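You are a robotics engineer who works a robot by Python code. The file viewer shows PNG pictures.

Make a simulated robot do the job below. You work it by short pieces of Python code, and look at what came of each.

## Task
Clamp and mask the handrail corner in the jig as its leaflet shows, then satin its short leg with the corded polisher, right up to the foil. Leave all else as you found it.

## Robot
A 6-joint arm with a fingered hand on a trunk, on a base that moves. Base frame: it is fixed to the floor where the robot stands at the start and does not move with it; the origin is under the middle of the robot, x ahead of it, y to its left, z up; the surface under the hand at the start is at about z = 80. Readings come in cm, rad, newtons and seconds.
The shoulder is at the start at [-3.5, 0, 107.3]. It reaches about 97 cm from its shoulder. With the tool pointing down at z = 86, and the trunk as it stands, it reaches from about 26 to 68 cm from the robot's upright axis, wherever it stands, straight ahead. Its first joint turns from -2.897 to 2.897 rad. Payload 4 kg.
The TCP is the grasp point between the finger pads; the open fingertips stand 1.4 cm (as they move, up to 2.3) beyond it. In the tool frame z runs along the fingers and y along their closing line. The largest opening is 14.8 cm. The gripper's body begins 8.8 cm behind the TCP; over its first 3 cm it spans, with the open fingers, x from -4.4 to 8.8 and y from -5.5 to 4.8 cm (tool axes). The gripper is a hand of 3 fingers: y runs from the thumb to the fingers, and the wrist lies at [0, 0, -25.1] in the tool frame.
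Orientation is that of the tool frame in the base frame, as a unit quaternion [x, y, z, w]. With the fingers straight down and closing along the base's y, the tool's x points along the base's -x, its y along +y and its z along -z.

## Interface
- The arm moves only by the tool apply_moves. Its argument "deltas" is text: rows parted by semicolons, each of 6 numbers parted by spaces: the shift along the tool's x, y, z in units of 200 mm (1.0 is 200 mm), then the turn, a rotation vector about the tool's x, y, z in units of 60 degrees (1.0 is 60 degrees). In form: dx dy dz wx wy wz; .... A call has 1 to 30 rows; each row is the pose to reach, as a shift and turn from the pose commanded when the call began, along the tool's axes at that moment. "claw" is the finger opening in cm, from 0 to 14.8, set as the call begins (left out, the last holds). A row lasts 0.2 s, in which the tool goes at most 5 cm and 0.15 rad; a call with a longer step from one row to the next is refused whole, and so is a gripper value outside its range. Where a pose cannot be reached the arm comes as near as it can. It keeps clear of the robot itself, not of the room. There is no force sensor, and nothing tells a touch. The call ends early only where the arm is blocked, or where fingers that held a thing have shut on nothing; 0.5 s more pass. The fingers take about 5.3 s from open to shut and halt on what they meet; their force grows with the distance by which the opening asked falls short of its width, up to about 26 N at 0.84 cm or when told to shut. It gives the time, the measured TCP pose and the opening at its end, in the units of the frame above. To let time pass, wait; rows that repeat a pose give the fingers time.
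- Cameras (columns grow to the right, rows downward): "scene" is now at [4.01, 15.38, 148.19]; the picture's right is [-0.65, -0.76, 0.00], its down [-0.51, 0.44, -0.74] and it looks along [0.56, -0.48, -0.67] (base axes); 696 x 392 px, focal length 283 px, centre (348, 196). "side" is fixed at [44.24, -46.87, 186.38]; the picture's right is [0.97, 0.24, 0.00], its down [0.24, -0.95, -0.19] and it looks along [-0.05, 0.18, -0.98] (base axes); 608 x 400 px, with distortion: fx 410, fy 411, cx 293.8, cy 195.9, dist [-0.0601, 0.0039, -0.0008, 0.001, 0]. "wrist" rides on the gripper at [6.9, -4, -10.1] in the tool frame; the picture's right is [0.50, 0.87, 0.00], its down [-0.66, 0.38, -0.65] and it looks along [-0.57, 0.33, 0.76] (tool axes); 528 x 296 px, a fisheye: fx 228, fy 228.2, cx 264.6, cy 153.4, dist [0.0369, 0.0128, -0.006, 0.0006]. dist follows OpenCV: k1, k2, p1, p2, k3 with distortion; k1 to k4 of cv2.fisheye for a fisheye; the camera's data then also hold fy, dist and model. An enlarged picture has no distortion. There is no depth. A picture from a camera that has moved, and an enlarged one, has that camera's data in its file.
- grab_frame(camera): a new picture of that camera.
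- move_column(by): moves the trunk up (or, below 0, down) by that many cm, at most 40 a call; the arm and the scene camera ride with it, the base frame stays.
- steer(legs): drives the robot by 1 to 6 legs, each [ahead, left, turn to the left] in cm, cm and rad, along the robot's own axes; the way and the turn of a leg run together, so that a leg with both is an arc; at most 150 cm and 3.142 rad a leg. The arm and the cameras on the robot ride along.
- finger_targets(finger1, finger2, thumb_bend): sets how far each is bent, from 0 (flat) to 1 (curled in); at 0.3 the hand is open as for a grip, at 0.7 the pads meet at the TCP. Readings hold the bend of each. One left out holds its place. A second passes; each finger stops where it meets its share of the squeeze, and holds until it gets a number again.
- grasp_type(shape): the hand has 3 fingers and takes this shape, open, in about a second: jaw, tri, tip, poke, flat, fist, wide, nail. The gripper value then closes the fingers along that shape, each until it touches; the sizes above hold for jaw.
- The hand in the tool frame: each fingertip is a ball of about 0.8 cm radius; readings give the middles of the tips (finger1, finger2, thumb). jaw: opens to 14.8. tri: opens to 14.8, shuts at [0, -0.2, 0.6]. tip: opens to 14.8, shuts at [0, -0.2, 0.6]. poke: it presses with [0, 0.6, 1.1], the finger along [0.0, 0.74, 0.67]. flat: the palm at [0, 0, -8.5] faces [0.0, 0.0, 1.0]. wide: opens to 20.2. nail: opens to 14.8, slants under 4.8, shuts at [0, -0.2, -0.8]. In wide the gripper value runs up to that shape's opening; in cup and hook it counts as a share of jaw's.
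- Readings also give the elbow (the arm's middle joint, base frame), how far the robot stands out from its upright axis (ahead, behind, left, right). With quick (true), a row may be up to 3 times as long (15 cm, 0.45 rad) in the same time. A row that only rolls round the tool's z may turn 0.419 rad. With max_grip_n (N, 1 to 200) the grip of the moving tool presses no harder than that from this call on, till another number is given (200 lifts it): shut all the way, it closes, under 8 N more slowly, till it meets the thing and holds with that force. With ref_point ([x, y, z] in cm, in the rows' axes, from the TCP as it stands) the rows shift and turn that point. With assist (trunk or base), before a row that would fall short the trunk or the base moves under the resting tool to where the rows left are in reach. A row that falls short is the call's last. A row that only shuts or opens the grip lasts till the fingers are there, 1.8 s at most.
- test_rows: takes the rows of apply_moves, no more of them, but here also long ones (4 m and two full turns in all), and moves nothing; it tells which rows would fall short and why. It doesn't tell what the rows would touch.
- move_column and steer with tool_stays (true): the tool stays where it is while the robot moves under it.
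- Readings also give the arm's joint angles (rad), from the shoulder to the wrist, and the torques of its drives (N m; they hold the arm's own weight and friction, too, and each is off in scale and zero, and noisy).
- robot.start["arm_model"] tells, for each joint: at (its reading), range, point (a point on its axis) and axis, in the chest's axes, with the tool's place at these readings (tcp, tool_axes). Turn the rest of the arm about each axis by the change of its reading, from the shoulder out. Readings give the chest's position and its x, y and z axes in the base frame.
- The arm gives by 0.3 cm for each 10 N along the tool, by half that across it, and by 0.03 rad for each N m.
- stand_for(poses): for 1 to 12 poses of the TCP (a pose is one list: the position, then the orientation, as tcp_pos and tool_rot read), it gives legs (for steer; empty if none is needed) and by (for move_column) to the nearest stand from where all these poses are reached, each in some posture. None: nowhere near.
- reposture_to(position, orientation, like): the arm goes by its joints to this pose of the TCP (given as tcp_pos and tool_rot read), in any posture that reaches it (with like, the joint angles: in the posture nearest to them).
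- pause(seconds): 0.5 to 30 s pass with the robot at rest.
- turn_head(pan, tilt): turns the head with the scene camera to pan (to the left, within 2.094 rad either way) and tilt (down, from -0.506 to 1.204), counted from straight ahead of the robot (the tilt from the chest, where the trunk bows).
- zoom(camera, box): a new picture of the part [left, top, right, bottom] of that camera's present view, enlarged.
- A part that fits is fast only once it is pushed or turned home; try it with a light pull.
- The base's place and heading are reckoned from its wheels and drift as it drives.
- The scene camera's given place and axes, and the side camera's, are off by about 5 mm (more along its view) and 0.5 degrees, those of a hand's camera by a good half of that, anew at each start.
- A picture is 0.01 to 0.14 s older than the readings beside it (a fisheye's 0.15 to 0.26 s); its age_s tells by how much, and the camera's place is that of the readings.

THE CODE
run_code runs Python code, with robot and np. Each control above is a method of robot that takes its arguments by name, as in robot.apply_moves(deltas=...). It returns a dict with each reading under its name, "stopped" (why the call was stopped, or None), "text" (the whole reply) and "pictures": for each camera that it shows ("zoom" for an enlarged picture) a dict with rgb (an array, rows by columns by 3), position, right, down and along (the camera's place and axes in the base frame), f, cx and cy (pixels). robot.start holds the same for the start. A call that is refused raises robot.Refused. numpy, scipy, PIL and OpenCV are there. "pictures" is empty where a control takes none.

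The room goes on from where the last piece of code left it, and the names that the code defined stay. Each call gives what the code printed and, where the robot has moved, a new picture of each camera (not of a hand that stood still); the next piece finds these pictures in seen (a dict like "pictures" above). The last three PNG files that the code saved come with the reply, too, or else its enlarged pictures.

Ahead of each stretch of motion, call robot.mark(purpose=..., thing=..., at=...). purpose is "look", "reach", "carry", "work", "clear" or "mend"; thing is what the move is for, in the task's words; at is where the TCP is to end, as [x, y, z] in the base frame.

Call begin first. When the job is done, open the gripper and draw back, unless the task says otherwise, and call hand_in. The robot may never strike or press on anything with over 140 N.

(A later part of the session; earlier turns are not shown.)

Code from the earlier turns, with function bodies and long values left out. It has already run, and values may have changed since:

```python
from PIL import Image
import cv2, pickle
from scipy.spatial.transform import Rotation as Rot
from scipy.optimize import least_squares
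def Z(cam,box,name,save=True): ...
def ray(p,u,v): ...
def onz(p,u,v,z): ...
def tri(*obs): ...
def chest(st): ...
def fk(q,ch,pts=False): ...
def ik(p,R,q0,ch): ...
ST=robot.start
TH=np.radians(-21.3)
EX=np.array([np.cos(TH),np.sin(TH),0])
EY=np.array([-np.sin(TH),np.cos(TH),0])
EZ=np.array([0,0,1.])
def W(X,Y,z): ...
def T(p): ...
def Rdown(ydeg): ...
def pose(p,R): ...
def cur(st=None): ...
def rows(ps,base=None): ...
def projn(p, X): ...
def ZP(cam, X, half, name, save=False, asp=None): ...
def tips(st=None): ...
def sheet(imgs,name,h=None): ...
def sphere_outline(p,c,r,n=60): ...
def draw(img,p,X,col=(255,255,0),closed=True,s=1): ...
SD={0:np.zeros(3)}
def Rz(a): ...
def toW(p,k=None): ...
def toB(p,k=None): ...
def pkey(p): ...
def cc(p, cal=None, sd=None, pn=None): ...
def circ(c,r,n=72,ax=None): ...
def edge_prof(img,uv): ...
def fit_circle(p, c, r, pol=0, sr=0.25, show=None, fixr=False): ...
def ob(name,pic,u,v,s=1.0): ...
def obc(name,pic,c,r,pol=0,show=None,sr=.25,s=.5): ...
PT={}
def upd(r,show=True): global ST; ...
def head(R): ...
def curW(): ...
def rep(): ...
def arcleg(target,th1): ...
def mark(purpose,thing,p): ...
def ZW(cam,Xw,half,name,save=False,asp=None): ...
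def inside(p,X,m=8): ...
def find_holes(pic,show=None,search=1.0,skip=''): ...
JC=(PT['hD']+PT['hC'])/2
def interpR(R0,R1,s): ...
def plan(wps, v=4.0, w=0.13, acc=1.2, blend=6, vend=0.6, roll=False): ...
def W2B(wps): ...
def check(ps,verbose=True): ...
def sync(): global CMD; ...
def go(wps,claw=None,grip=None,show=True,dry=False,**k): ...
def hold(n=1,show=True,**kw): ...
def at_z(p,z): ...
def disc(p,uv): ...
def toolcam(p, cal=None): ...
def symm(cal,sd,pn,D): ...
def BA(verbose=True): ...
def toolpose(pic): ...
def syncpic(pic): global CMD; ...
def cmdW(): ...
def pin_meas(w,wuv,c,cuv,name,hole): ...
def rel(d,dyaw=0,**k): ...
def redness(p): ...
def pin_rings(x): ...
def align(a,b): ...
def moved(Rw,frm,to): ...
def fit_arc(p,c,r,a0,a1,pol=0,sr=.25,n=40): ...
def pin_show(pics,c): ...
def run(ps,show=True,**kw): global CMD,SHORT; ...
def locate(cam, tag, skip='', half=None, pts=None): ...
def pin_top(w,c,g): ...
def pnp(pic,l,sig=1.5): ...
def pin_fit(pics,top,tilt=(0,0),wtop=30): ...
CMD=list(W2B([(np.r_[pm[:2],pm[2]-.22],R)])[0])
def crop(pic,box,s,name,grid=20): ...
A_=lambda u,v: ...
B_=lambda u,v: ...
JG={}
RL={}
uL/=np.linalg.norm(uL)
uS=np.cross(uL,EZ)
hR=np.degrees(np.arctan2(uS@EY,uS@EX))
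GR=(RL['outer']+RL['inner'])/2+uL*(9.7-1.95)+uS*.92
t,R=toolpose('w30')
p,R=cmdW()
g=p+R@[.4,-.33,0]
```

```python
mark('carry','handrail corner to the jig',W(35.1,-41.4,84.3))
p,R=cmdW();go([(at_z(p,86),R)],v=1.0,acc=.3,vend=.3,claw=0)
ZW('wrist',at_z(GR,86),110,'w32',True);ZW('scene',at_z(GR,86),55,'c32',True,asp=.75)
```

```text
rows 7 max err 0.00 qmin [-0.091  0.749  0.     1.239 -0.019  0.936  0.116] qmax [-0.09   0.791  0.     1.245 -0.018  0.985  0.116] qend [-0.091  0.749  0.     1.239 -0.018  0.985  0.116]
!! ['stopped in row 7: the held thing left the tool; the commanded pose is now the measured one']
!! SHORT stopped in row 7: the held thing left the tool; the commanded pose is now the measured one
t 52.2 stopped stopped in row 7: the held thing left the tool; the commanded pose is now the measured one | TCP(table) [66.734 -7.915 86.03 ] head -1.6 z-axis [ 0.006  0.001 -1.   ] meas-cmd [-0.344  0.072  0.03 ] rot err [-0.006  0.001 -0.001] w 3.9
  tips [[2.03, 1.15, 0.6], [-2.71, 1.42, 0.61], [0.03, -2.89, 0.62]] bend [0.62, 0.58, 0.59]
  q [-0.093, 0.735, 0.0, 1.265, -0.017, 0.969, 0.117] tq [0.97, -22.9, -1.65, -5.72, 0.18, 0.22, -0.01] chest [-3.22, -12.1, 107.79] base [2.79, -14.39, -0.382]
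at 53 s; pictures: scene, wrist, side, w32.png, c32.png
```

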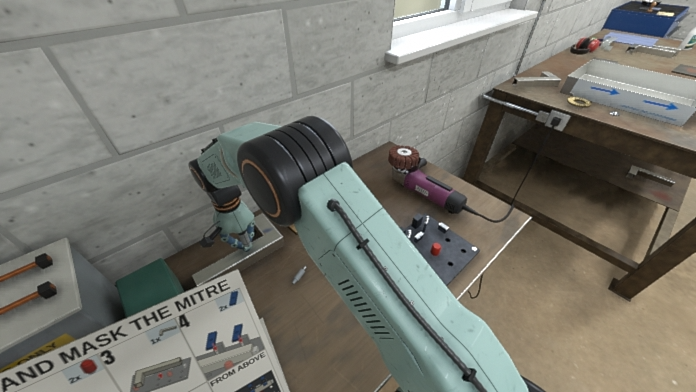

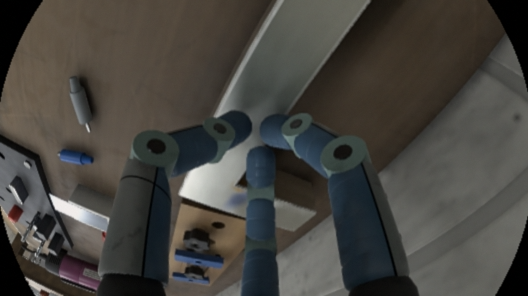

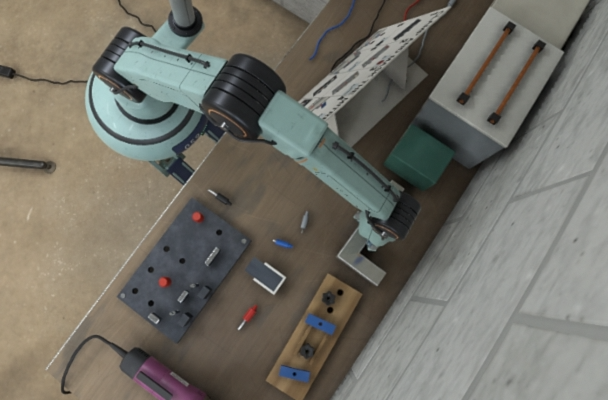

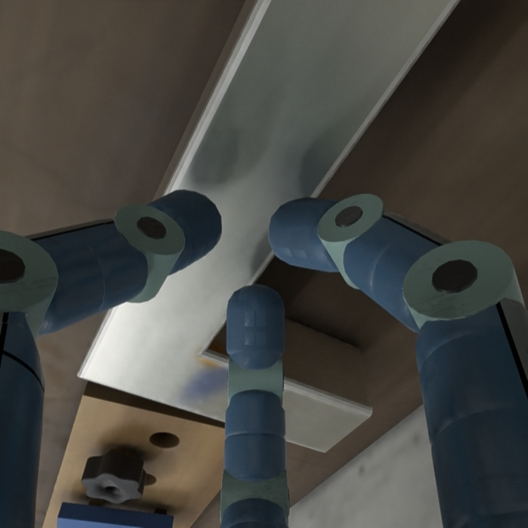

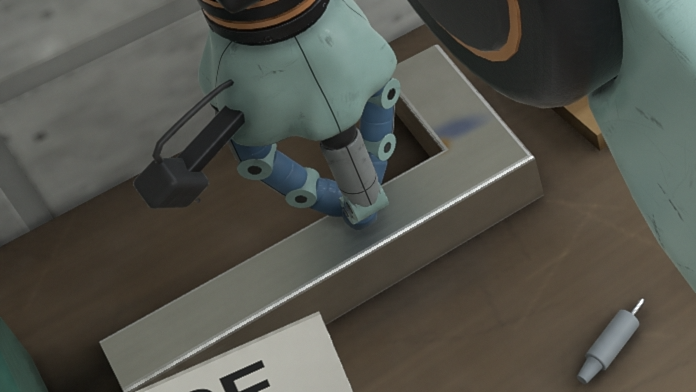

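```python
_run=run
def run(ps,show=True,**kw):
    if 'grip' in kw: kw['max_grip_n']=kw.pop('grip')
    assert set(kw)<={'claw','max_grip_n','quick','assist','ref_point'},kw
    return _run(ps,show,**kw)
p=cc('c32');print([T(onz(p,*uv,83.85)) for uv in ((534,157),(445,150),(99,342))],[T(RL[k]) for k in ('outer','inner','Lin')])
mark('mend','handrail corner, grip anew',at_z(GR,82.7))
p,R=cmdW()
hold(1,claw=7.2,grip=200)
if ST['gripper_width']<6.9: hold(1)
assert ST['gripper_width']>6.8
go([(at_z(p+W(.1,0,0),82.7),R)],v=1.4)
hold(1,claw=0)
```

```text
[array([ 63.876, -17.936,  83.85 ]), array([ 67.881, -14.184,  83.85 ]), array([68.327,  6.172, 83.85 ])] [array([ 63.839, -17.942,  83.834]), array([ 67.971, -14.119,  83.856]), array([68.511,  6.152, 83.928])]
t 54.2 stopped None | TCP(table) [66.73  -7.906 86.02 ] head -1.6 z-axis [ 0.006  0.001 -1.   ] meas-cmd [-0.004  0.009 -0.01 ] rot err [0. 0. 0.] w 7.16
  tips [[3.74, 2.25, 0.61], [-3.76, 2.17, 0.52], [-0.02, -4.41, 0.63]] bend [0.51, 0.5, 0.5]
  q [-0.093, 0.735, 0.0, 1.265, -0.017, 0.969, 0.117] tq [1.39, -23.32, -1.3, -5.81, 0.18, 0.12, 0.0] chest [-3.22, -12.1, 107.79] base [2.79, -14.39, -0.382]
rows 4 max err 0.00 qmin [-0.092  0.744  0.     1.266 -0.019  0.913  0.117] qmax [-0.092  0.789  0.     1.267 -0.018  0.958  0.117] qend [-0.092  0.789  0.     1.266 -0.019  0.913  0.117]
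t 55.4 stopped None | TCP(table) [66.781 -7.983 82.65 ] head -1.7 z-axis [ 0.006  0.001 -1.   ] meas-cmd [-0.052 -0.068 -0.05 ] rot err [ 0.    -0.     0.001] w 7.17
  tips [[3.84, 2.17, 0.61], [-3.76, 2.17, 0.52], [-0.02, -4.41, 0.63]] bend [0.51, 0.5, 0.5]
  q [-0.091, 0.787, 0.0, 1.271, -0.017, 0.913, 0.117] tq [0.89, -24.13, -1.67, -5.13, 0.14, 0.05, -0.01] chest [-3.22, -12.1, 107.79] base [2.79, -14.39, -0.382]
t 59.3 stopped None | TCP(table) [66.826 -7.987 82.64 ] head -1.7 z-axis [ 0.004  0.002 -1.   ] meas-cmd [-0.008 -0.072 -0.06 ] rot err [0.002 0.001 0.001] w 4.36
  tips [[1.27, 1.03, 0.11], [-0.24, 1.06, 0.16], [0.0, -3.91, 0.63]] bend [0.68, 0.71, 0.53]
  q [-0.091, 0.789, 0.0, 1.267, -0.017, 0.916, 0.117] tq [1.3, -27.42, -1.42, -6.42, 0.18, 0.05, -0.07] chest [-3.19, -12.11, 107.79] base [2.79, -14.39, -0.382]
at 59 s; pictures: scene, wrist, side
```

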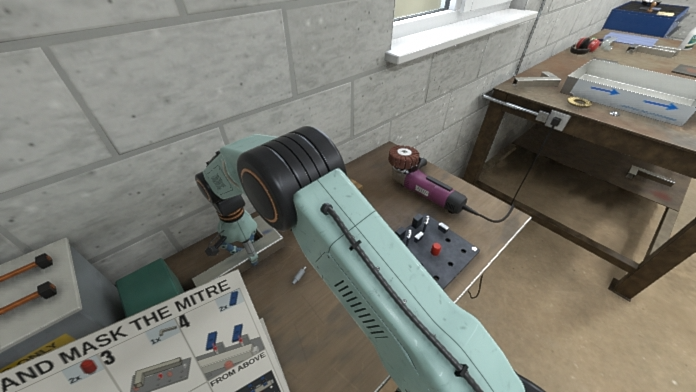

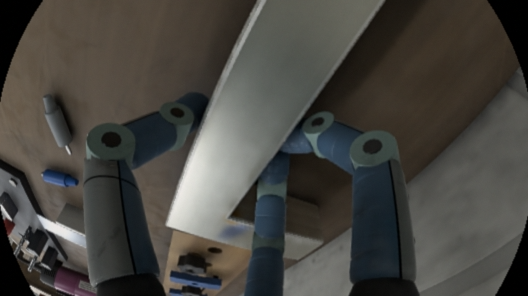

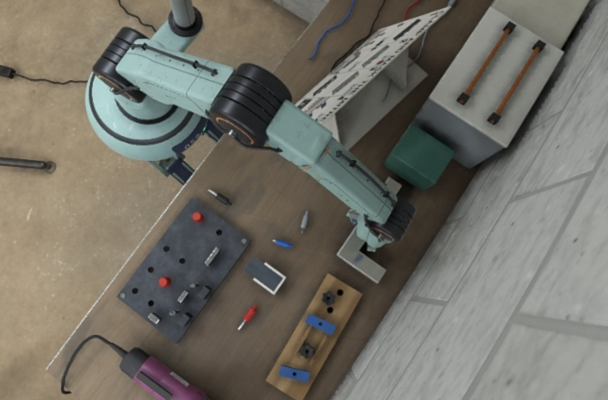

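```python
mark('carry','handrail corner to the jig',W(35.1,-41.4,84.3))
p,R=cmdW();go([(at_z(p,86),R)],v=1.0,acc=.3,vend=.3)
ZW('wrist',at_z(GR,86),110,'w32',True);ZW('scene',at_z(GR,86),58,'c32',True,asp=.75);ZW('side',W(69,-6,87),75,'s32',True,asp=.85)
```

```text
rows 7 max err 0.00 qmin [-0.093  0.738  0.     1.261 -0.019  0.917  0.117] qmax [-0.092  0.783  0.     1.267 -0.018  0.968  0.117] qend [-0.093  0.738  0.     1.261 -0.018  0.968  0.117]
t 61.7 stopped None | TCP(table) [66.753 -7.908 85.91 ] head -1.6 z-axis [ 0.006  0.001 -1.   ] meas-cmd [-0.081  0.007 -0.09 ] rot err [-0.  0.  0.] w 4.4
  tips [[1.32, 0.89, 0.05], [-0.22, 0.91, 0.22], [0.0, -4.07, 0.61]] bend [0.68, 0.72, 0.52]
  q [-0.093, 0.737, 0.0, 1.265, -0.017, 0.967, 0.117] tq [1.26, -27.11, -1.59, -7.23, 0.22, 0.04, -0.07] chest [-3.18, -12.11, 107.79] base [2.79, -14.39, -0.382]
at 62 s; pictures: scene, wrist, side, w32.png, c32.png, s32.png
```

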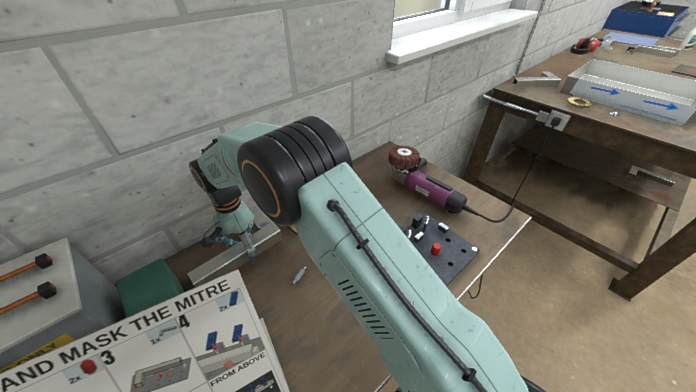

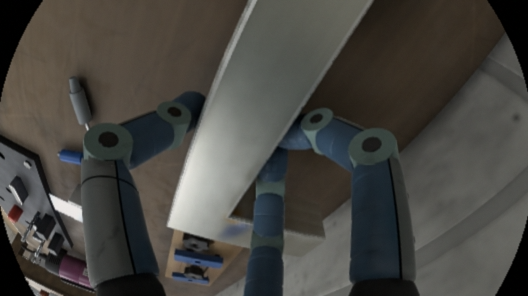

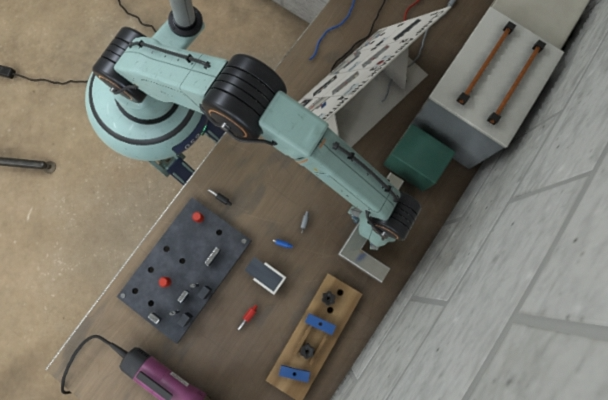

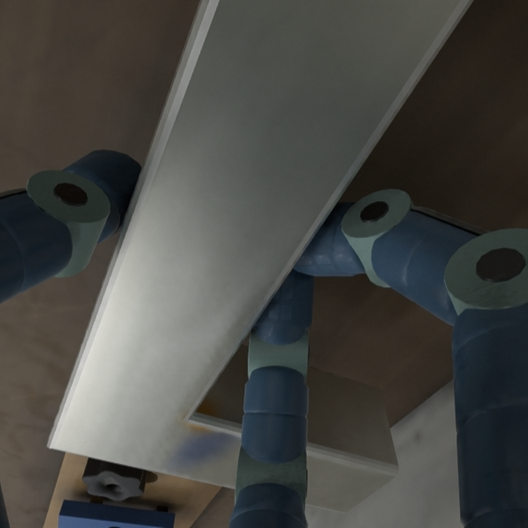

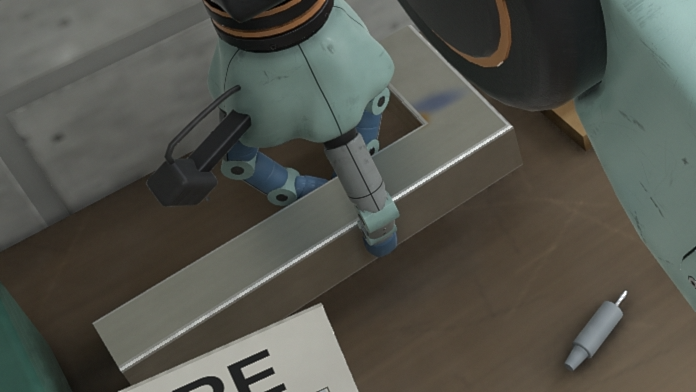

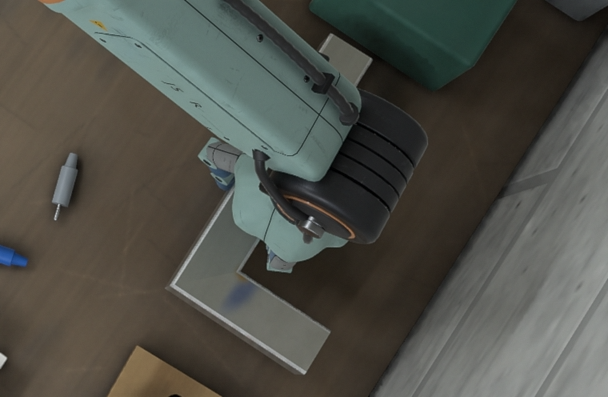

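```python
RM=dict(outer=(0,0,0),inner=(3.92,3.92,0),Sin=(12.1,3.92,0),Sout=(12.1,0,0),Lin=(3.92,24.2,0),Lout=(0,24.2,0))
RM.update({k+'_b':(v[0],v[1],-3.85) for k,v in list(RM.items())})
def rigid_fit(model,obs,t0,R0):
    def f(x):
        R=Rot.from_rotvec(x[3:]).as_matrix()@R0;r=[]
        for pic,n,u,v in obs:
            o,d=ray(cc(pic),u,v);X=x[:3]+R@model[n]-o;r.append(X-d*(X@d))
        return np.concatenate(r)
    s=least_squares(f,np.r_[t0,0,0,0],loss='soft_l1',f_scale=.08);print('res',np.linalg.norm(s.fun.reshape(-1,3),axis=1).round(2))
    return s.x[:3],Rot.from_rotvec(s.x[3:]).as_matrix()@R0
obs=[('w32','outer',46,447),('w32','inner',188,415),('w32','Sin',398,466),('w32','Sout',347,513),('c32','outer',513,127),('c32','inner',426,123),('c32','Lin',93,324),('c32','Lout',121,371),('c32','Sout',413,25),('c32','outer_b',521,165),('s32','outer',168,286),('s32','inner',240,270),('s32','Sin',330,331),('s32','Sout',304,374),('s32','Lin',372,59),('s32','Lout',331,33)]
rt,rR=rigid_fit(RM,obs,RL['outer']+[0,0,3],Rz(TH));print(T(rt),Rot.from_matrix(Rz(-TH)@rR).as_rotvec())
t,R=toolpose('w32');RT=(R.T@(rt-t),R.T@rR);print('in tool',RT)
# pocket
uJ=PT['hH']-PT['hD']+PT['hG']-PT['hC'];uJ[2]=0;uJ/=np.linalg.norm(uJ);vJ=np.cross(uJ,EZ);RJ=np.c_[vJ,uJ,EZ];print(T(uJ),T(vJ))
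J=lambda p:RJ.T@(p-PT['hF'])
for k,v in JG.items(): print(k,J(v))
```

```text
res [0.11 0.14 0.1  0.3  0.14 0.14 0.07 0.03 0.15 0.15 0.12 0.1  0.06 0.06 0.02 0.08]
[ 63.602 -17.664  87.458] [-0.012 -0.     0.033]
in tool (array([-9.76 , -2.986, -1.367]), array([[ 0.065,  0.998,  0.013],
       [ 0.998, -0.065,  0.002],
       [ 0.003,  0.013, -1.   ]]))
[ 0.004 -1.     0.   ] [-1.    -0.004  0.   ]
f1 nearL [ -5.457 -14.501   2.017]
f1 nearR [-5.376 -9.545  2.029]
f1 farL [ -6.557 -14.536   2.037]
f1 farR [-6.474 -9.538  2.079]
f2 nearL [-5.437 -1.444  1.947]
f2 nearR [-5.37   1.446  2.055]
f2 farL [-6.519 -1.456  2.035]
f2 farR [-6.454  1.451  2.106]
stop nearL [-1.96   7.797  1.978]
stop farL [-4.676  7.741  2.006]
stop nearR [-1.943  9.061  2.099]
stop farR [-4.655  9.027  2.115]
heel1 nearR [-9.017 -2.669  3.893]
heel1 farR [-10.72   -2.674   3.828]
heel2 nearR [-8.959  5.334  3.953]
heel2 farR [-10.661   5.335   3.926]
heel2 farL [-10.722   2.64    3.861]
stud1 [-6.879 -3.963  6.362]
stud2 [-6.911  4.008  6.343]
pinA [  3.201 -17.8     3.003]
pinF [0.078 0.06  3.   ]
at 62 s; pictures: none, as the robot has not moved
```

```python
def JW(x,y,z): return PT['hF']+RJ@[x,y,z]
def tool_for(t,R,inT): 
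    Rt=R@inT[1].T;return t-Rt@inT[0],Rt
pE,RE=tool_for(JW(-5.15,-16.55,3.85+4.0),RJ,RT);print(T(pE),head(RE))
p,R=cmdW();tot=np.radians((head(RE)-head(R))%360-360);print(np.degrees(tot))
a=at_z(p,93.5);b=at_z(pE,93.5)
wps=[(a,R),(a+(b-a)*.2,Rz(tot*.14)@R),(a+(b-a)*.6,Rz(tot*.55)@R),(b,RE),(pE,RE)]
ps=go(wps,dry=True,v=3,w=.135,acc=.6,blend=[3,4,4,2])
for pp,RR in ps[::3]:
    C=np.array([T(pp+RR@(RT[0]+RT[1]@RM[k])) for k in RM]);print(T(pp),C.min(0),C.max(0))
go(wps,v=3,w=.135,acc=.6,blend=[3,4,4,2])
locate('wrist','w33',skip='AF');locate('scene','c33',skip='AF')
ZW('wrist',pE+W(0,2,0),115,'w33',True);ZW('scene',JW(-1,-4.5,4),62,'c33',True,asp=.75);ZW('side',JW(-1,-4.5,5),70,'s33',True,asp=.9)
```

```text
[ 34.091 -41.165  88.055] 176.47440648992867
-181.90301003328028
rows 35 max err 0.00 qmin [-0.094  0.183  0.     1.235 -0.018  0.585  0.116] qmax [0.778 0.729 0.    2.138 0.193 1.082 2.286] qend [0.767 0.298 0.    2.138 0.193 0.585 2.27 ]
[66.853 -7.386 86.6  ] [ 62.637 -17.119  83.791] [75.726  7.266 87.969]
[66.853 -7.386 90.2  ] [ 62.637 -17.119  87.391] [75.726  7.266 91.57 ]
[64.732 -9.558 93.5  ] [ 60.142 -19.98   90.691] [72.587  5.39  94.87 ]
[ 59.395 -15.023  93.5  ] [ 51.616 -27.516  90.691] [66.702 -0.435 94.87 ]
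[ 55.295 -19.221  93.5  ] [ 45.515 -31.82   90.691] [67.015 -7.337 94.87 ]
[ 51.238 -23.375  93.5  ] [ 41.039 -34.042  90.691] [ 65.477 -16.116  94.87 ]
[ 47.227 -27.483  93.5  ] [ 36.506 -35.061  90.696] [ 62.248 -22.517  94.868]
[ 43.496 -31.304  93.5  ] [ 30.886 -39.217  90.742] [ 57.875 -23.217  94.844]
[ 39.8   -35.089  93.5  ] [ 27.339 -47.216  90.799] [ 51.213 -25.188  94.804]
[ 36.373 -38.598  93.5  ] [ 25.853 -52.889  90.852] [ 43.372 -28.447  94.759]
[ 34.306 -40.714  92.413] [ 25.691 -55.355  89.793] [ 38.127 -31.102  93.645]
[ 34.249 -40.772  88.77 ] [ 25.694 -55.412  86.15 ] [ 37.979 -31.183  90.   ]
rows 35 max err 0.00 qmin [-0.094  0.183  0.     1.235 -0.018  0.585  0.116] qmax [0.778 0.729 0.    2.138 0.193 1.082 2.286] qend [0.767 0.298 0.    2.138 0.193 0.585 2.27 ]
t 69.6 stopped None | TCP(table) [ 33.956 -41.284  88.2  ] head 176.4 z-axis [-0.008 -0.014 -1.   ] meas-cmd [-0.135 -0.119  0.145] rot err [-0.005  0.001  0.001] w 4.4
  tips [[1.32, 0.89, 0.05], [-0.22, 0.91, 0.22], [0.04, -4.0, 0.52]] bend [0.68, 0.72, 0.52]
  q [0.768, 0.295, 0.0, 2.138, 0.183, 0.592, 2.278] tq [3.47, -17.74, -1.31, -5.24, 0.21, 0.02, -0.04] chest [-3.21, -12.13, 107.79] base [2.79, -14.39, -0.382]
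wrist holes E pn [ 0.009  0.033  0.011 -0.     0.     0.   ] res [0. 0.]
scene holes BCDEGH pn [-0.013 -0.004 -0.016  0.     0.     0.   ] res [-0.2  0.1 -0.3  0.2 -0.3 -0.1 -0.1  0.1  0.5 -0.1  0.4 -0.2]
at 70 s; pictures: scene, wrist, side, w33.png, c33.png, s33.png
```

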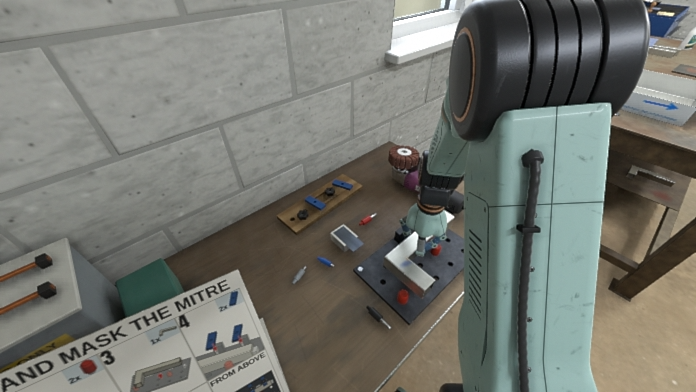

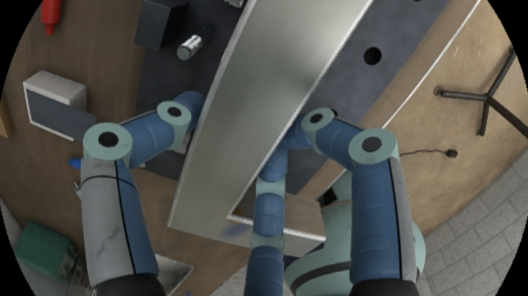

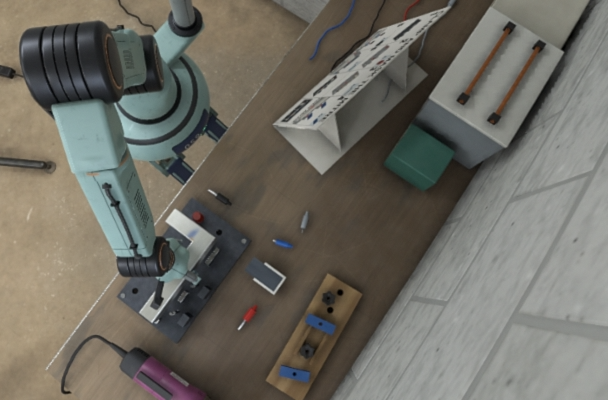

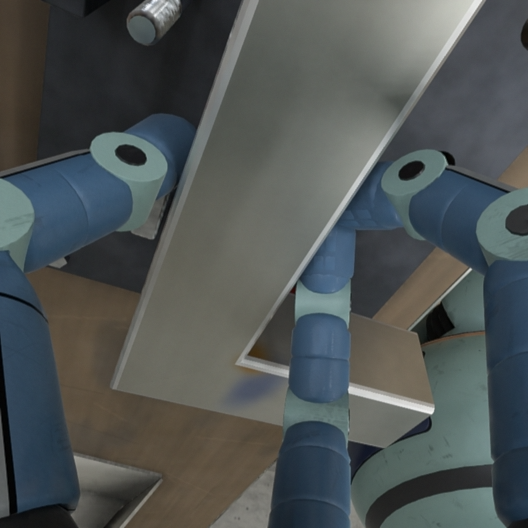

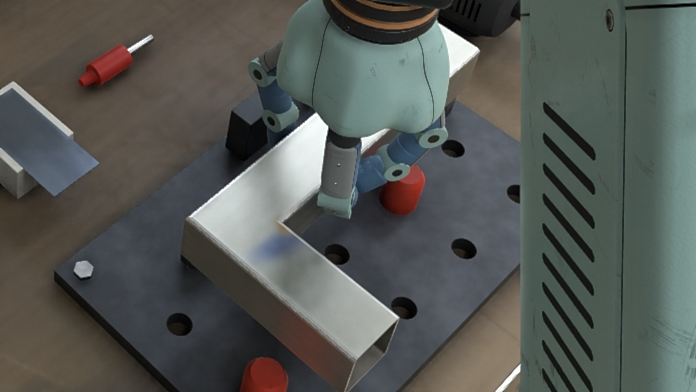

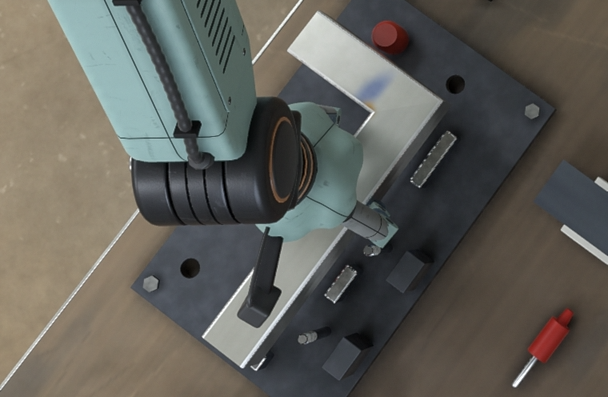

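```python
obs=[('w33','outer',110,388),('w33','inner',241,360),('w33','Sin',435,408),('w33','Sout',386,448),('c33','outer',185,217),('c33','inner',280,222),('c33','Lin',480,49),('c33','Sin',400,318),('c33','Sout',354,362),('s33','outer',444,102),('s33','inner',373,110),('s33','Sin',287,51),('s33','Sout',318,10),('s33','Lin',202,336),('s33','Lout',242,369)]
rt,rR=rigid_fit(RM,obs,JW(-5.15,-16.55,7.85),RJ);print(J(rt),Rot.from_matrix(RJ.T@rR).as_rotvec())
for k in RM: print(k,J(rt+rR@RM[k]))
def rail_show(rt,rR,tag):
    ims=[]
    for cam,h in (('side',34),('scene',30)):
        row=[]
        for i,c in enumerate(((9,2,-2),(2,2,-2),(2,22,-2))):
            n=tag+cam+str(i);ZW(cam,rt+rR@c,h,n,asp=.8);p=cc(n);im=p['rgb'].copy()
            for s,col in (('',(255,255,0)),('_b',(0,255,255))): draw(im,p,np.array([rt+rR@RM[k+s] for k in ('outer','Sout','Sin','inner','Lin','Lout')]),col)
            row.append(cv2.resize(im,(600,int(im.shape[0]*600/im.shape[1]))))
        ims.append(np.hstack(row))
    Image.fromarray(np.vstack(ims)).save('fit.png')
rail_show(rt,rR,'r1')
```

```text
res [0.08 0.02 0.11 0.23 0.1  0.12 0.01 0.06 0.05 0.21 0.21 0.03 0.07 0.06 0.06]
[ -4.96  -16.533   8.135] [ 0.014 -0.001  0.002]
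outer [ -4.96  -16.533   8.135]
inner [ -1.049 -12.604   8.194]
Sin [  7.131 -12.585   8.204]
Sout [  7.14  -16.504   8.15 ]
Lin [-1.099  7.674  8.473]
Lout [-5.019  7.664  8.469]
outer_b [ -4.955 -16.48    4.286]
inner_b [ -1.045 -12.551   4.345]
Sin_b [  7.135 -12.532   4.355]
Sout_b [  7.145 -16.451   4.301]
Lin_b [-1.094  7.727  4.624]
Lout_b [-5.014  7.717  4.619]
at 70 s; pictures: fit.png
```

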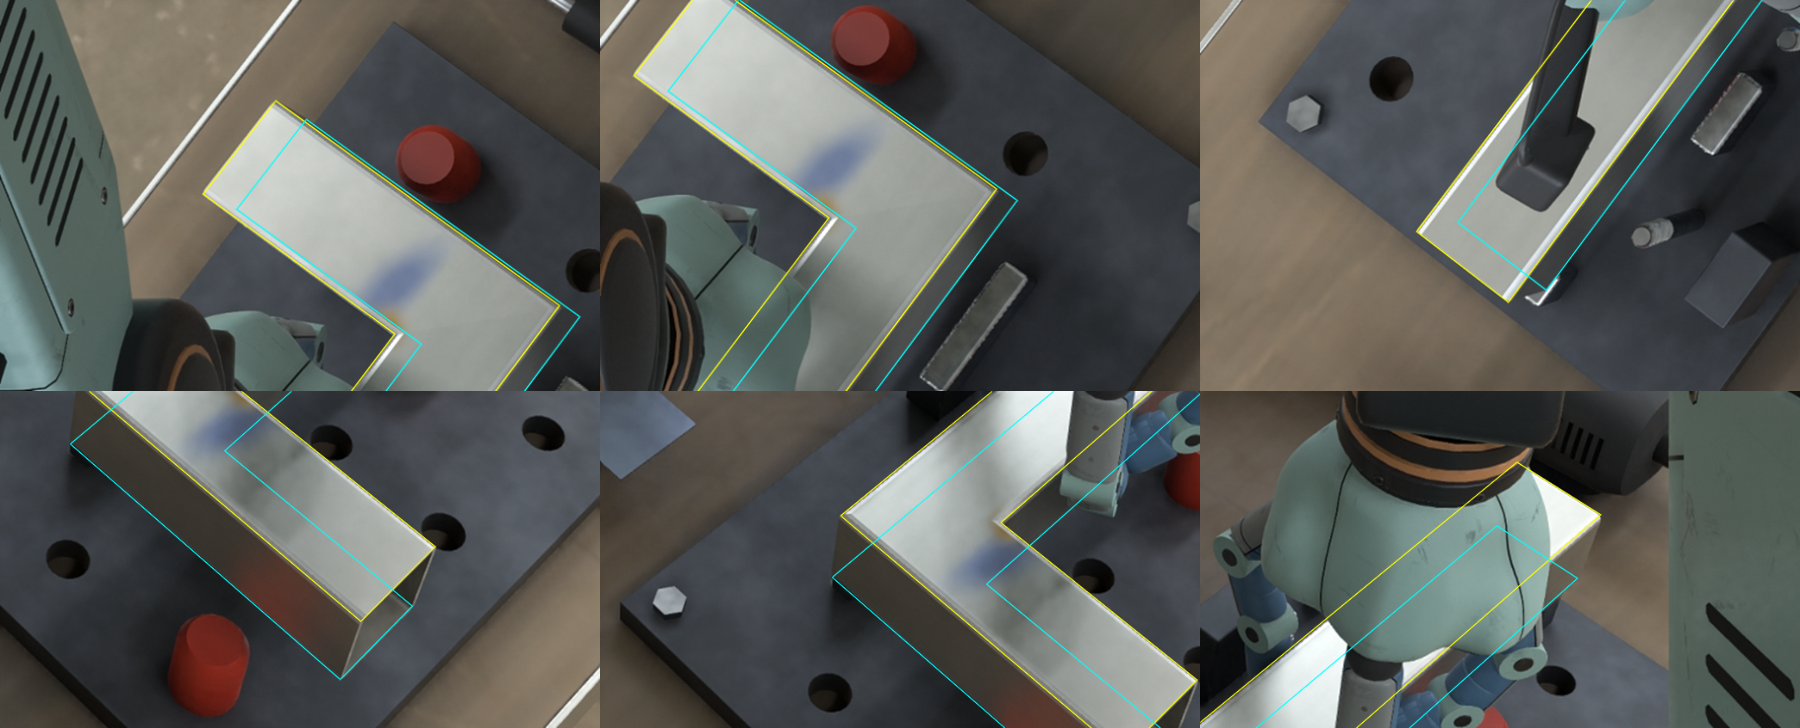

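```python
sync();Rw=RJ@rR.T
go([moved(Rw,rt,JW(-5.2,-16.54,3.85+3.2)),moved(Rw,rt,JW(-5.2,-16.54,3.85+2.35))],v=.6,blend=.1)
locate('scene','c34',skip='AFD')
ZW('scene',JW(-1,-4.5,4),62,'c34',True,asp=.75);ZW('side',JW(-1,-4.5,5),70,'s34',True,asp=.9)
rail_show(JW(-5.2,-16.54,3.85+2.35),RJ,'r2')
```

```text
rows 4 max err 0.00 qmin [0.764 0.309 0.    2.13  0.193 0.554 2.253] qmax [0.768 0.347 0.    2.133 0.214 0.585 2.27 ] qend [0.764 0.347 0.    2.132 0.214 0.554 2.253]
t 70.8 stopped None | TCP(table) [ 34.198 -41.19   86.03 ] head 176.3 z-axis [ 0.002  0.003 -1.   ] meas-cmd [ 0.024  0.058 -0.097] rot err [ 0.009 -0.004 -0.001] w 4.39
  tips [[1.32, 0.89, 0.05], [-0.22, 0.91, 0.22], [0.04, -4.0, 0.52]] bend [0.68, 0.72, 0.52]
  q [0.768, 0.346, 0.0, 2.138, 0.23, 0.546, 2.232] tq [2.76, -17.7, -1.71, -5.09, 0.09, -0.06, -0.02] chest [-3.21, -12.13, 107.79] base [2.79, -14.39, -0.382]
scene holes BCEH pn [ 0.001 -0.004  0.     0.     0.     0.   ] res [ 0.  -0.2 -0.1  0.2 -0.1  0.1  0.3 -0.1]
at 71 s; pictures: scene, wrist, side, c34.png, s34.png, fit.png
```

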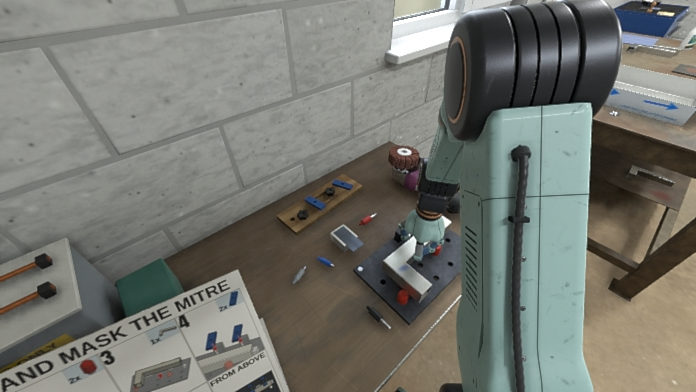

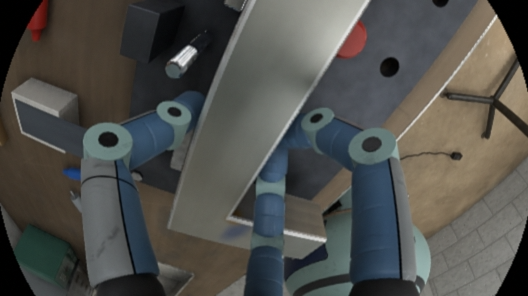

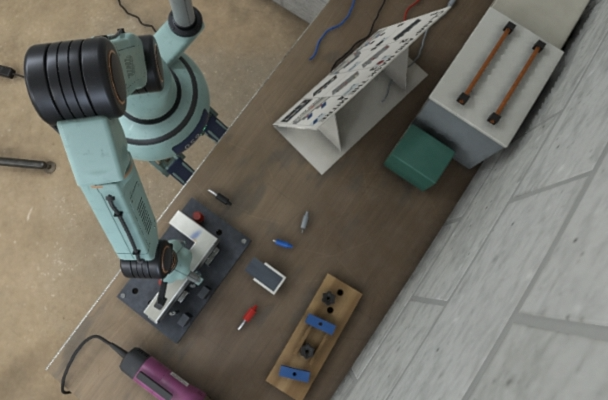

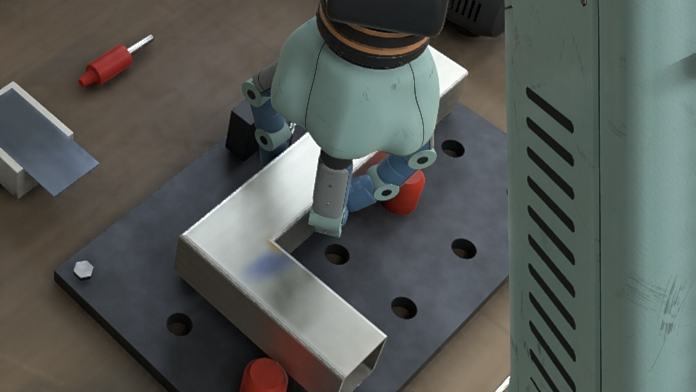

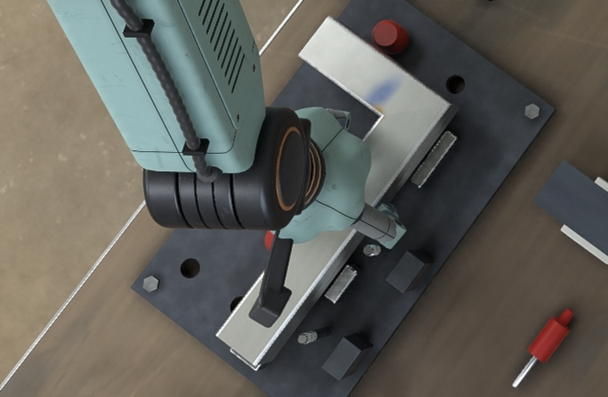

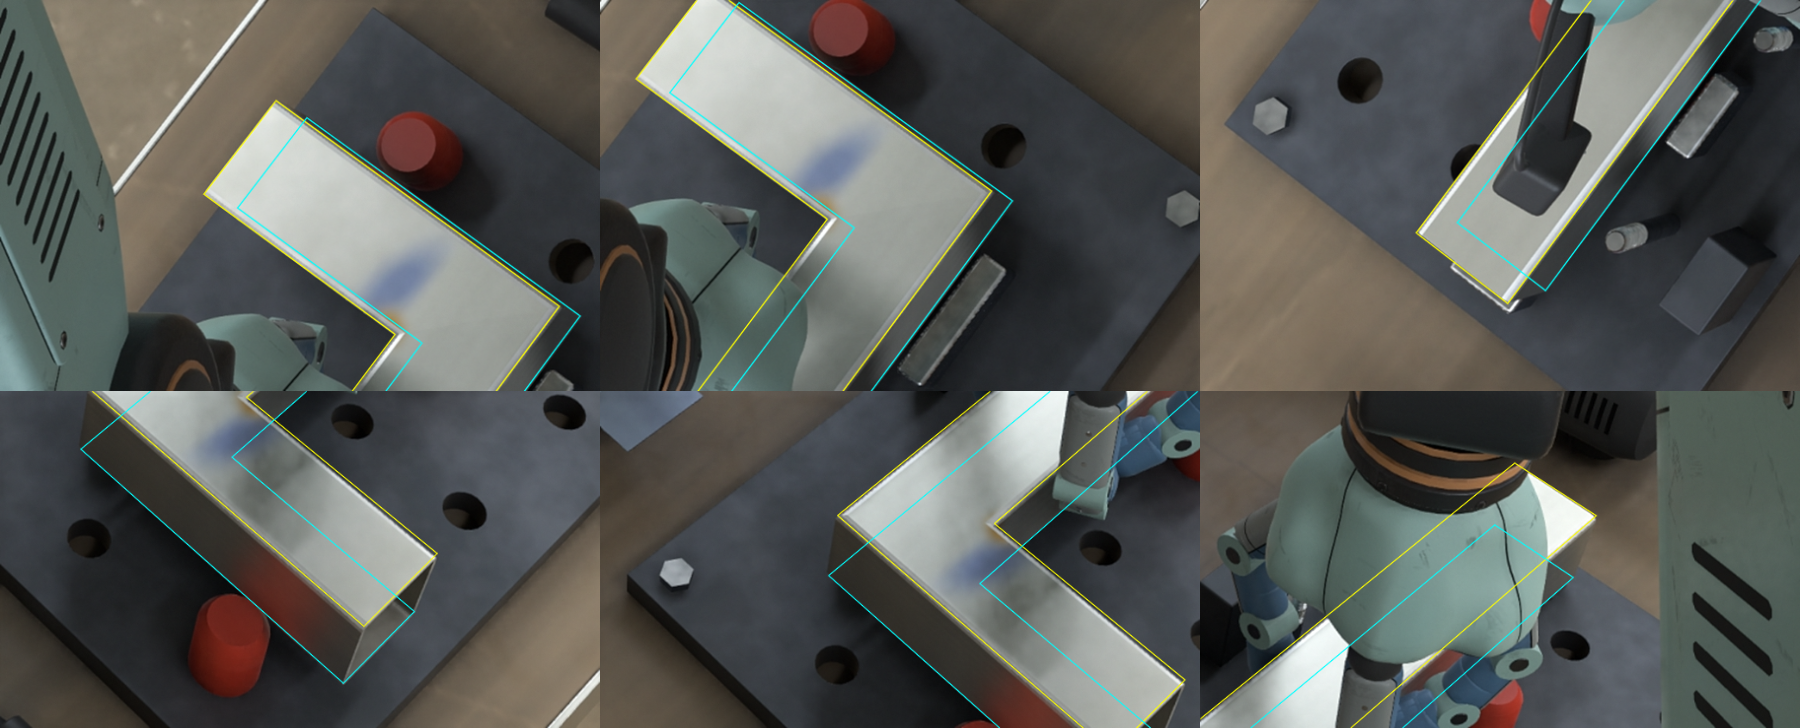

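```python
rel((0,0,-.9),v=.45)
dz=cur()[0][2]-CMD[0][2]
if dz<.15 and ST['joint torques'][1]<-15.5:
    rel((0,0,-1.65),v=.55)
locate('scene','c35',skip='AFD')
rail_show(JW(-5.2,-16.54,3.85),RJ,'r3')
```

```text
rows 2 max err 0.00 qmin [0.762 0.358 0.    2.133 0.218 0.531 2.246] qmax [0.763 0.368 0.    2.135 0.222 0.543 2.249] qend [0.762 0.368 0.    2.135 0.222 0.531 2.246]
t 71.6 stopped None | TCP(table) [ 34.138 -41.117  85.21 ] head 176.5 z-axis [ 0.  0. -1.] meas-cmd [-0.037  0.131 -0.017] rot err [ 0.007 -0.001 -0.003] w 4.39
  tips [[1.32, 0.89, 0.05], [-0.22, 0.91, 0.22], [0.04, -4.0, 0.52]] bend [0.68, 0.72, 0.52]
  q [0.766, 0.365, 0.0, 2.145, 0.241, 0.52, 2.224] tq [3.33, -17.88, -1.44, -4.5, 0.24, 0.1, -0.06] chest [-3.21, -12.13, 107.79] base [2.79, -14.39, -0.382]
rows 3 max err 0.00 qmin [0.757 0.38  0.    2.136 0.227 0.491 2.232] qmax [0.76  0.406 0.    2.137 0.238 0.518 2.242] qend [0.757 0.406 0.    2.137 0.238 0.491 2.232]
t 72.3 stopped None | TCP(table) [ 34.116 -41.254  83.82 ] head 176.3 z-axis [ 0.002 -0.001 -1.   ] meas-cmd [-0.058 -0.007  0.243] rot err [ 0.008  0.    -0.001] w 4.42
  tips [[1.25, 0.77, 0.1], [-0.22, 0.91, 0.22], [-0.03, -4.02, 0.47]] bend [0.68, 0.72, 0.52]
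  q [0.761, 0.398, 0.0, 2.143, 0.251, 0.489, 2.215] tq [2.64, -14.76, -1.38, -2.98, 0.18, -0.04, -0.03] chest [-3.22, -12.1, 107.8] base [2.79, -14.39, -0.382]
scene holes BCEH pn [ 0.003 -0.001  0.006  0.     0.     0.   ] res [ 0.3 -0.2 -0.3  0.2 -0.2  0.1  0.2 -0.1]
at 72 s; pictures: scene, wrist, side, fit.png
```

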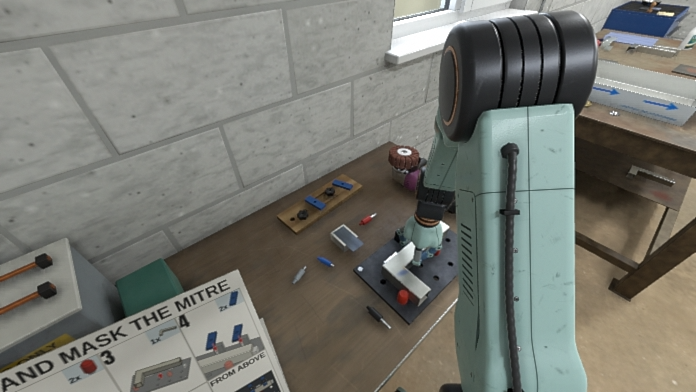

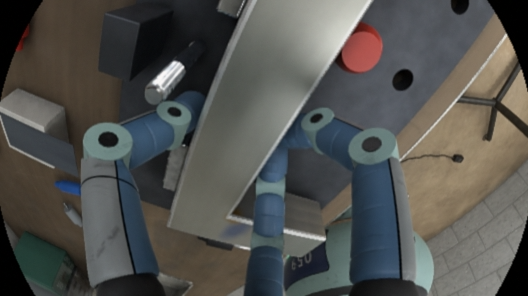

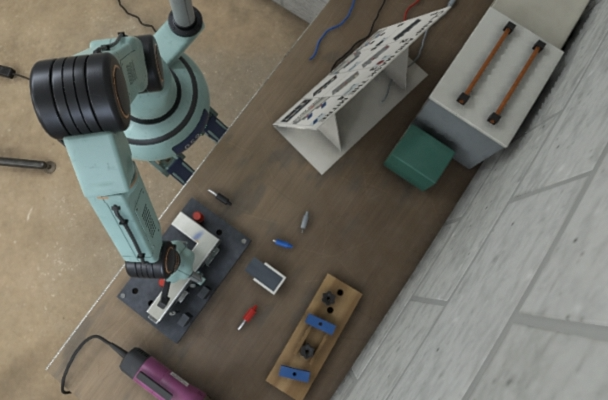

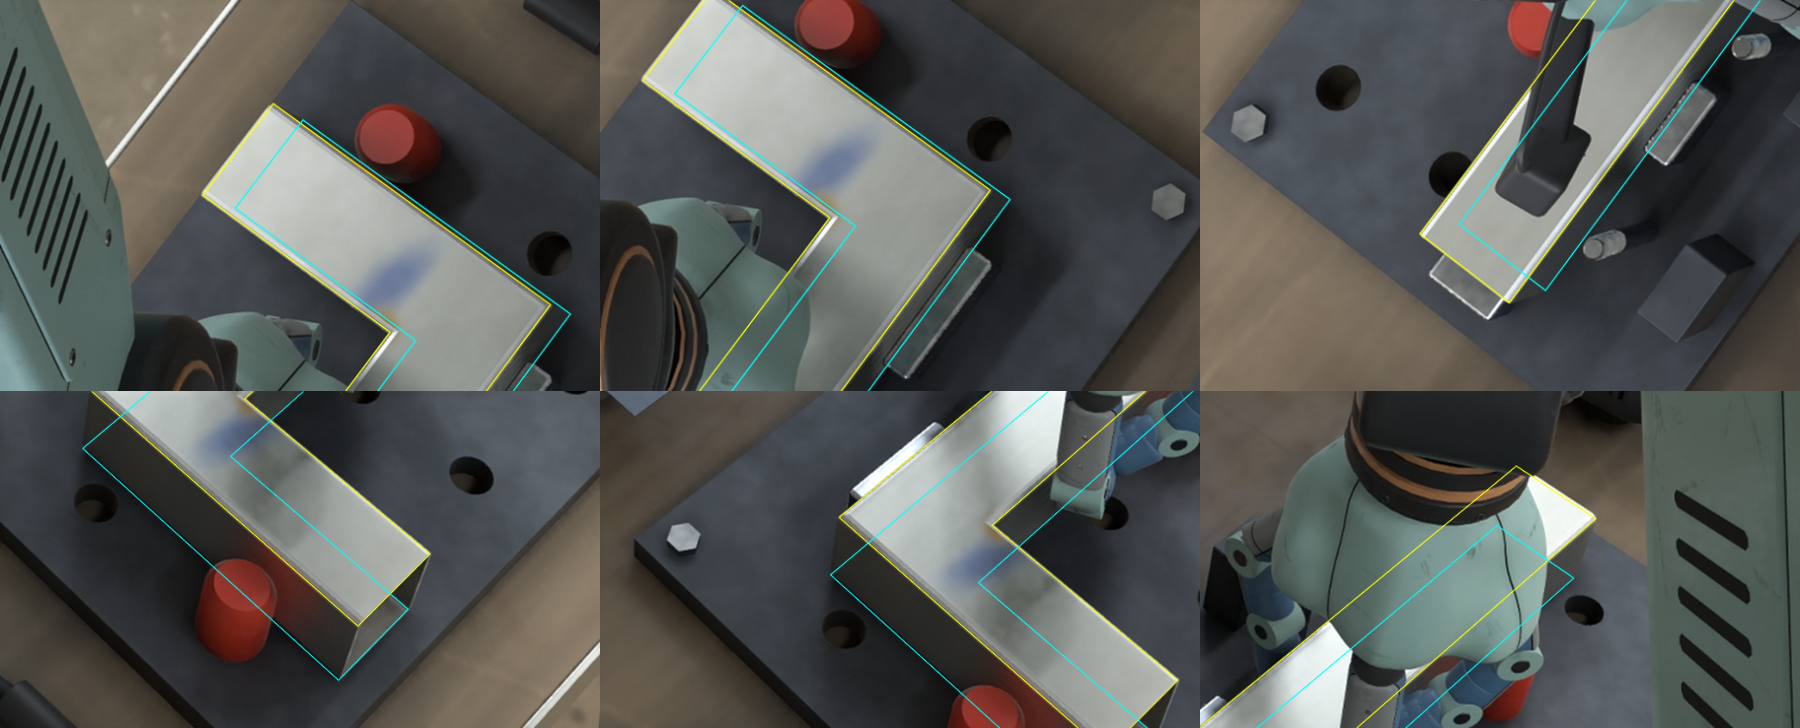

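```python
mark('clear','handrail corner',W(38,-40,93))
p,R=cmdW();run(W2B([(p+[0,0,.15],R)]*5),claw=7.2)
if abs(ST['gripper_width']-7.2)>.3: hold(1,claw=7.2)
print(ST['fingertips'])
sync();p,R=cmdW()
go([(at_z(p+W(.1,0,0),89.5),R),(W(50,-38,93),Rdown(200))],blend=2.5)
mark('reach','first blue strap',at_z(PT['strap1'],83.7))
leg=arcleg(W(8.3,-38,0),TH);print(leg)
r=robot.steer(legs=[leg],tool_stays=True);STAND=2;SD[2]=SD[1].copy();upd(r,False);sync();rep();print(r['text'])
```

```text
t 73.8 stopped None | TCP(table) [ 34.236 -41.315  83.87 ] head 176.7 z-axis [ 0.004  0.002 -1.   ] meas-cmd [ 0.062 -0.067  0.143] rot err [ 0.011 -0.003 -0.008] w 7.16
  tips [[3.82, 2.12, 0.57], [-3.45, 2.25, 0.54], [-0.01, -4.52, 0.57]] bend [0.51, 0.52, 0.5]
  q [0.764, 0.401, 0.0, 2.142, 0.257, 0.489, 2.203] tq [1.92, -15.52, -1.49, -2.36, 0.75, 0.67, 0.08] chest [-3.25, -12.13, 107.79] base [2.78, -14.39, -0.382]
[[3.82, 2.12, 0.57], [-3.45, 2.25, 0.54], [-0.01, -4.52, 0.57]]
rows 11 max err 0.00 qmin [0.514 0.289 0.    1.699 0.107 0.508 2.204] qmax [0.771 0.41  0.    2.137 0.25  0.888 2.255] qend [0.514 0.41  0.    1.699 0.107 0.888 2.204]
t 76.6 stopped None | TCP(table) [ 50.034 -37.707  92.68 ] head -160.7 z-axis [-0.01   0.002 -1.   ] meas-cmd [ 0.033  0.294 -0.32 ] rot err [-0.009 -0.006  0.013] w 7.22
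  tips [[3.82, 2.12, 0.57], [-3.78, 2.21, 0.6], [0.06, -4.43, 0.62]] bend [0.51, 0.5, 0.5]
  q [0.506, 0.415, 0.0, 1.693, 0.101, 0.897, 2.225] tq [3.17, -18.54, -1.45, -5.07, 0.25, 0.0, -0.07] chest [-3.22, -12.1, 107.79] base [2.79, -14.39, -0.382]
[0.6953459296210995, -25.319380387900935, 0.01441533876370521]
t 82.1 stopped None | TCP(table) [ 49.715 -37.658  92.9  ] head -161.5 z-axis [-0.008 -0.003 -1.   ] meas-cmd [0. 0. 0.] rot err [0. 0. 0.] w 7.22
  tips [[3.82, 2.12, 0.57], [-3.78, 2.21, 0.6], [0.06, -4.43, 0.62]] bend [0.51, 0.5, 0.5]
  q [-0.01, 0.248, 0.0, 1.953, -0.007, 0.78, 2.813] tq [1.89, -16.31, -1.42, -4.65, 0.29, 0.04, -0.04] chest [-11.92, -35.06, 107.84] base [-5.92, -37.3, -0.385]
time_s: 82.1
tcp_pos: [32.94, -52.77, 92.9]
tool_rot: [-0.691, 0.723, 0.003, -0.003]
gripper_width: 7.22
shape: jaw
bend: [0.51, 0.5, 0.5]
fingertips: [[3.82, 2.12, 0.57], [-3.78, 2.21, 0.6], [0.06, -4.43, 0.62]]
joint angles: [-0.01, 0.248, 0.0, 1.953, -0.007, 0.78, 2.813]
joint torques: [1.89, -16.31, -1.42, -4.65, 0.29, 0.04, -0.04]
elbow: [7.96, -42.99, 139.93]
trunk travel left (down, up): [-22.5, 9.2]
robot x, y, heading: [-5.92, -37.3, -0.385]
stands out: [50.4, 30.2, 36.1, 26.0]
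chest position: [-11.92, -35.06, 107.84]
chest axes: [[0.9129, -0.3717, -0.1685], [0.3772, 0.9261, 0.0003], [0.1559, -0.0639, 0.9857]]
head pan, tilt: [-0.71, 0.737]
at 82 s; pictures: scene, wrist, side
```

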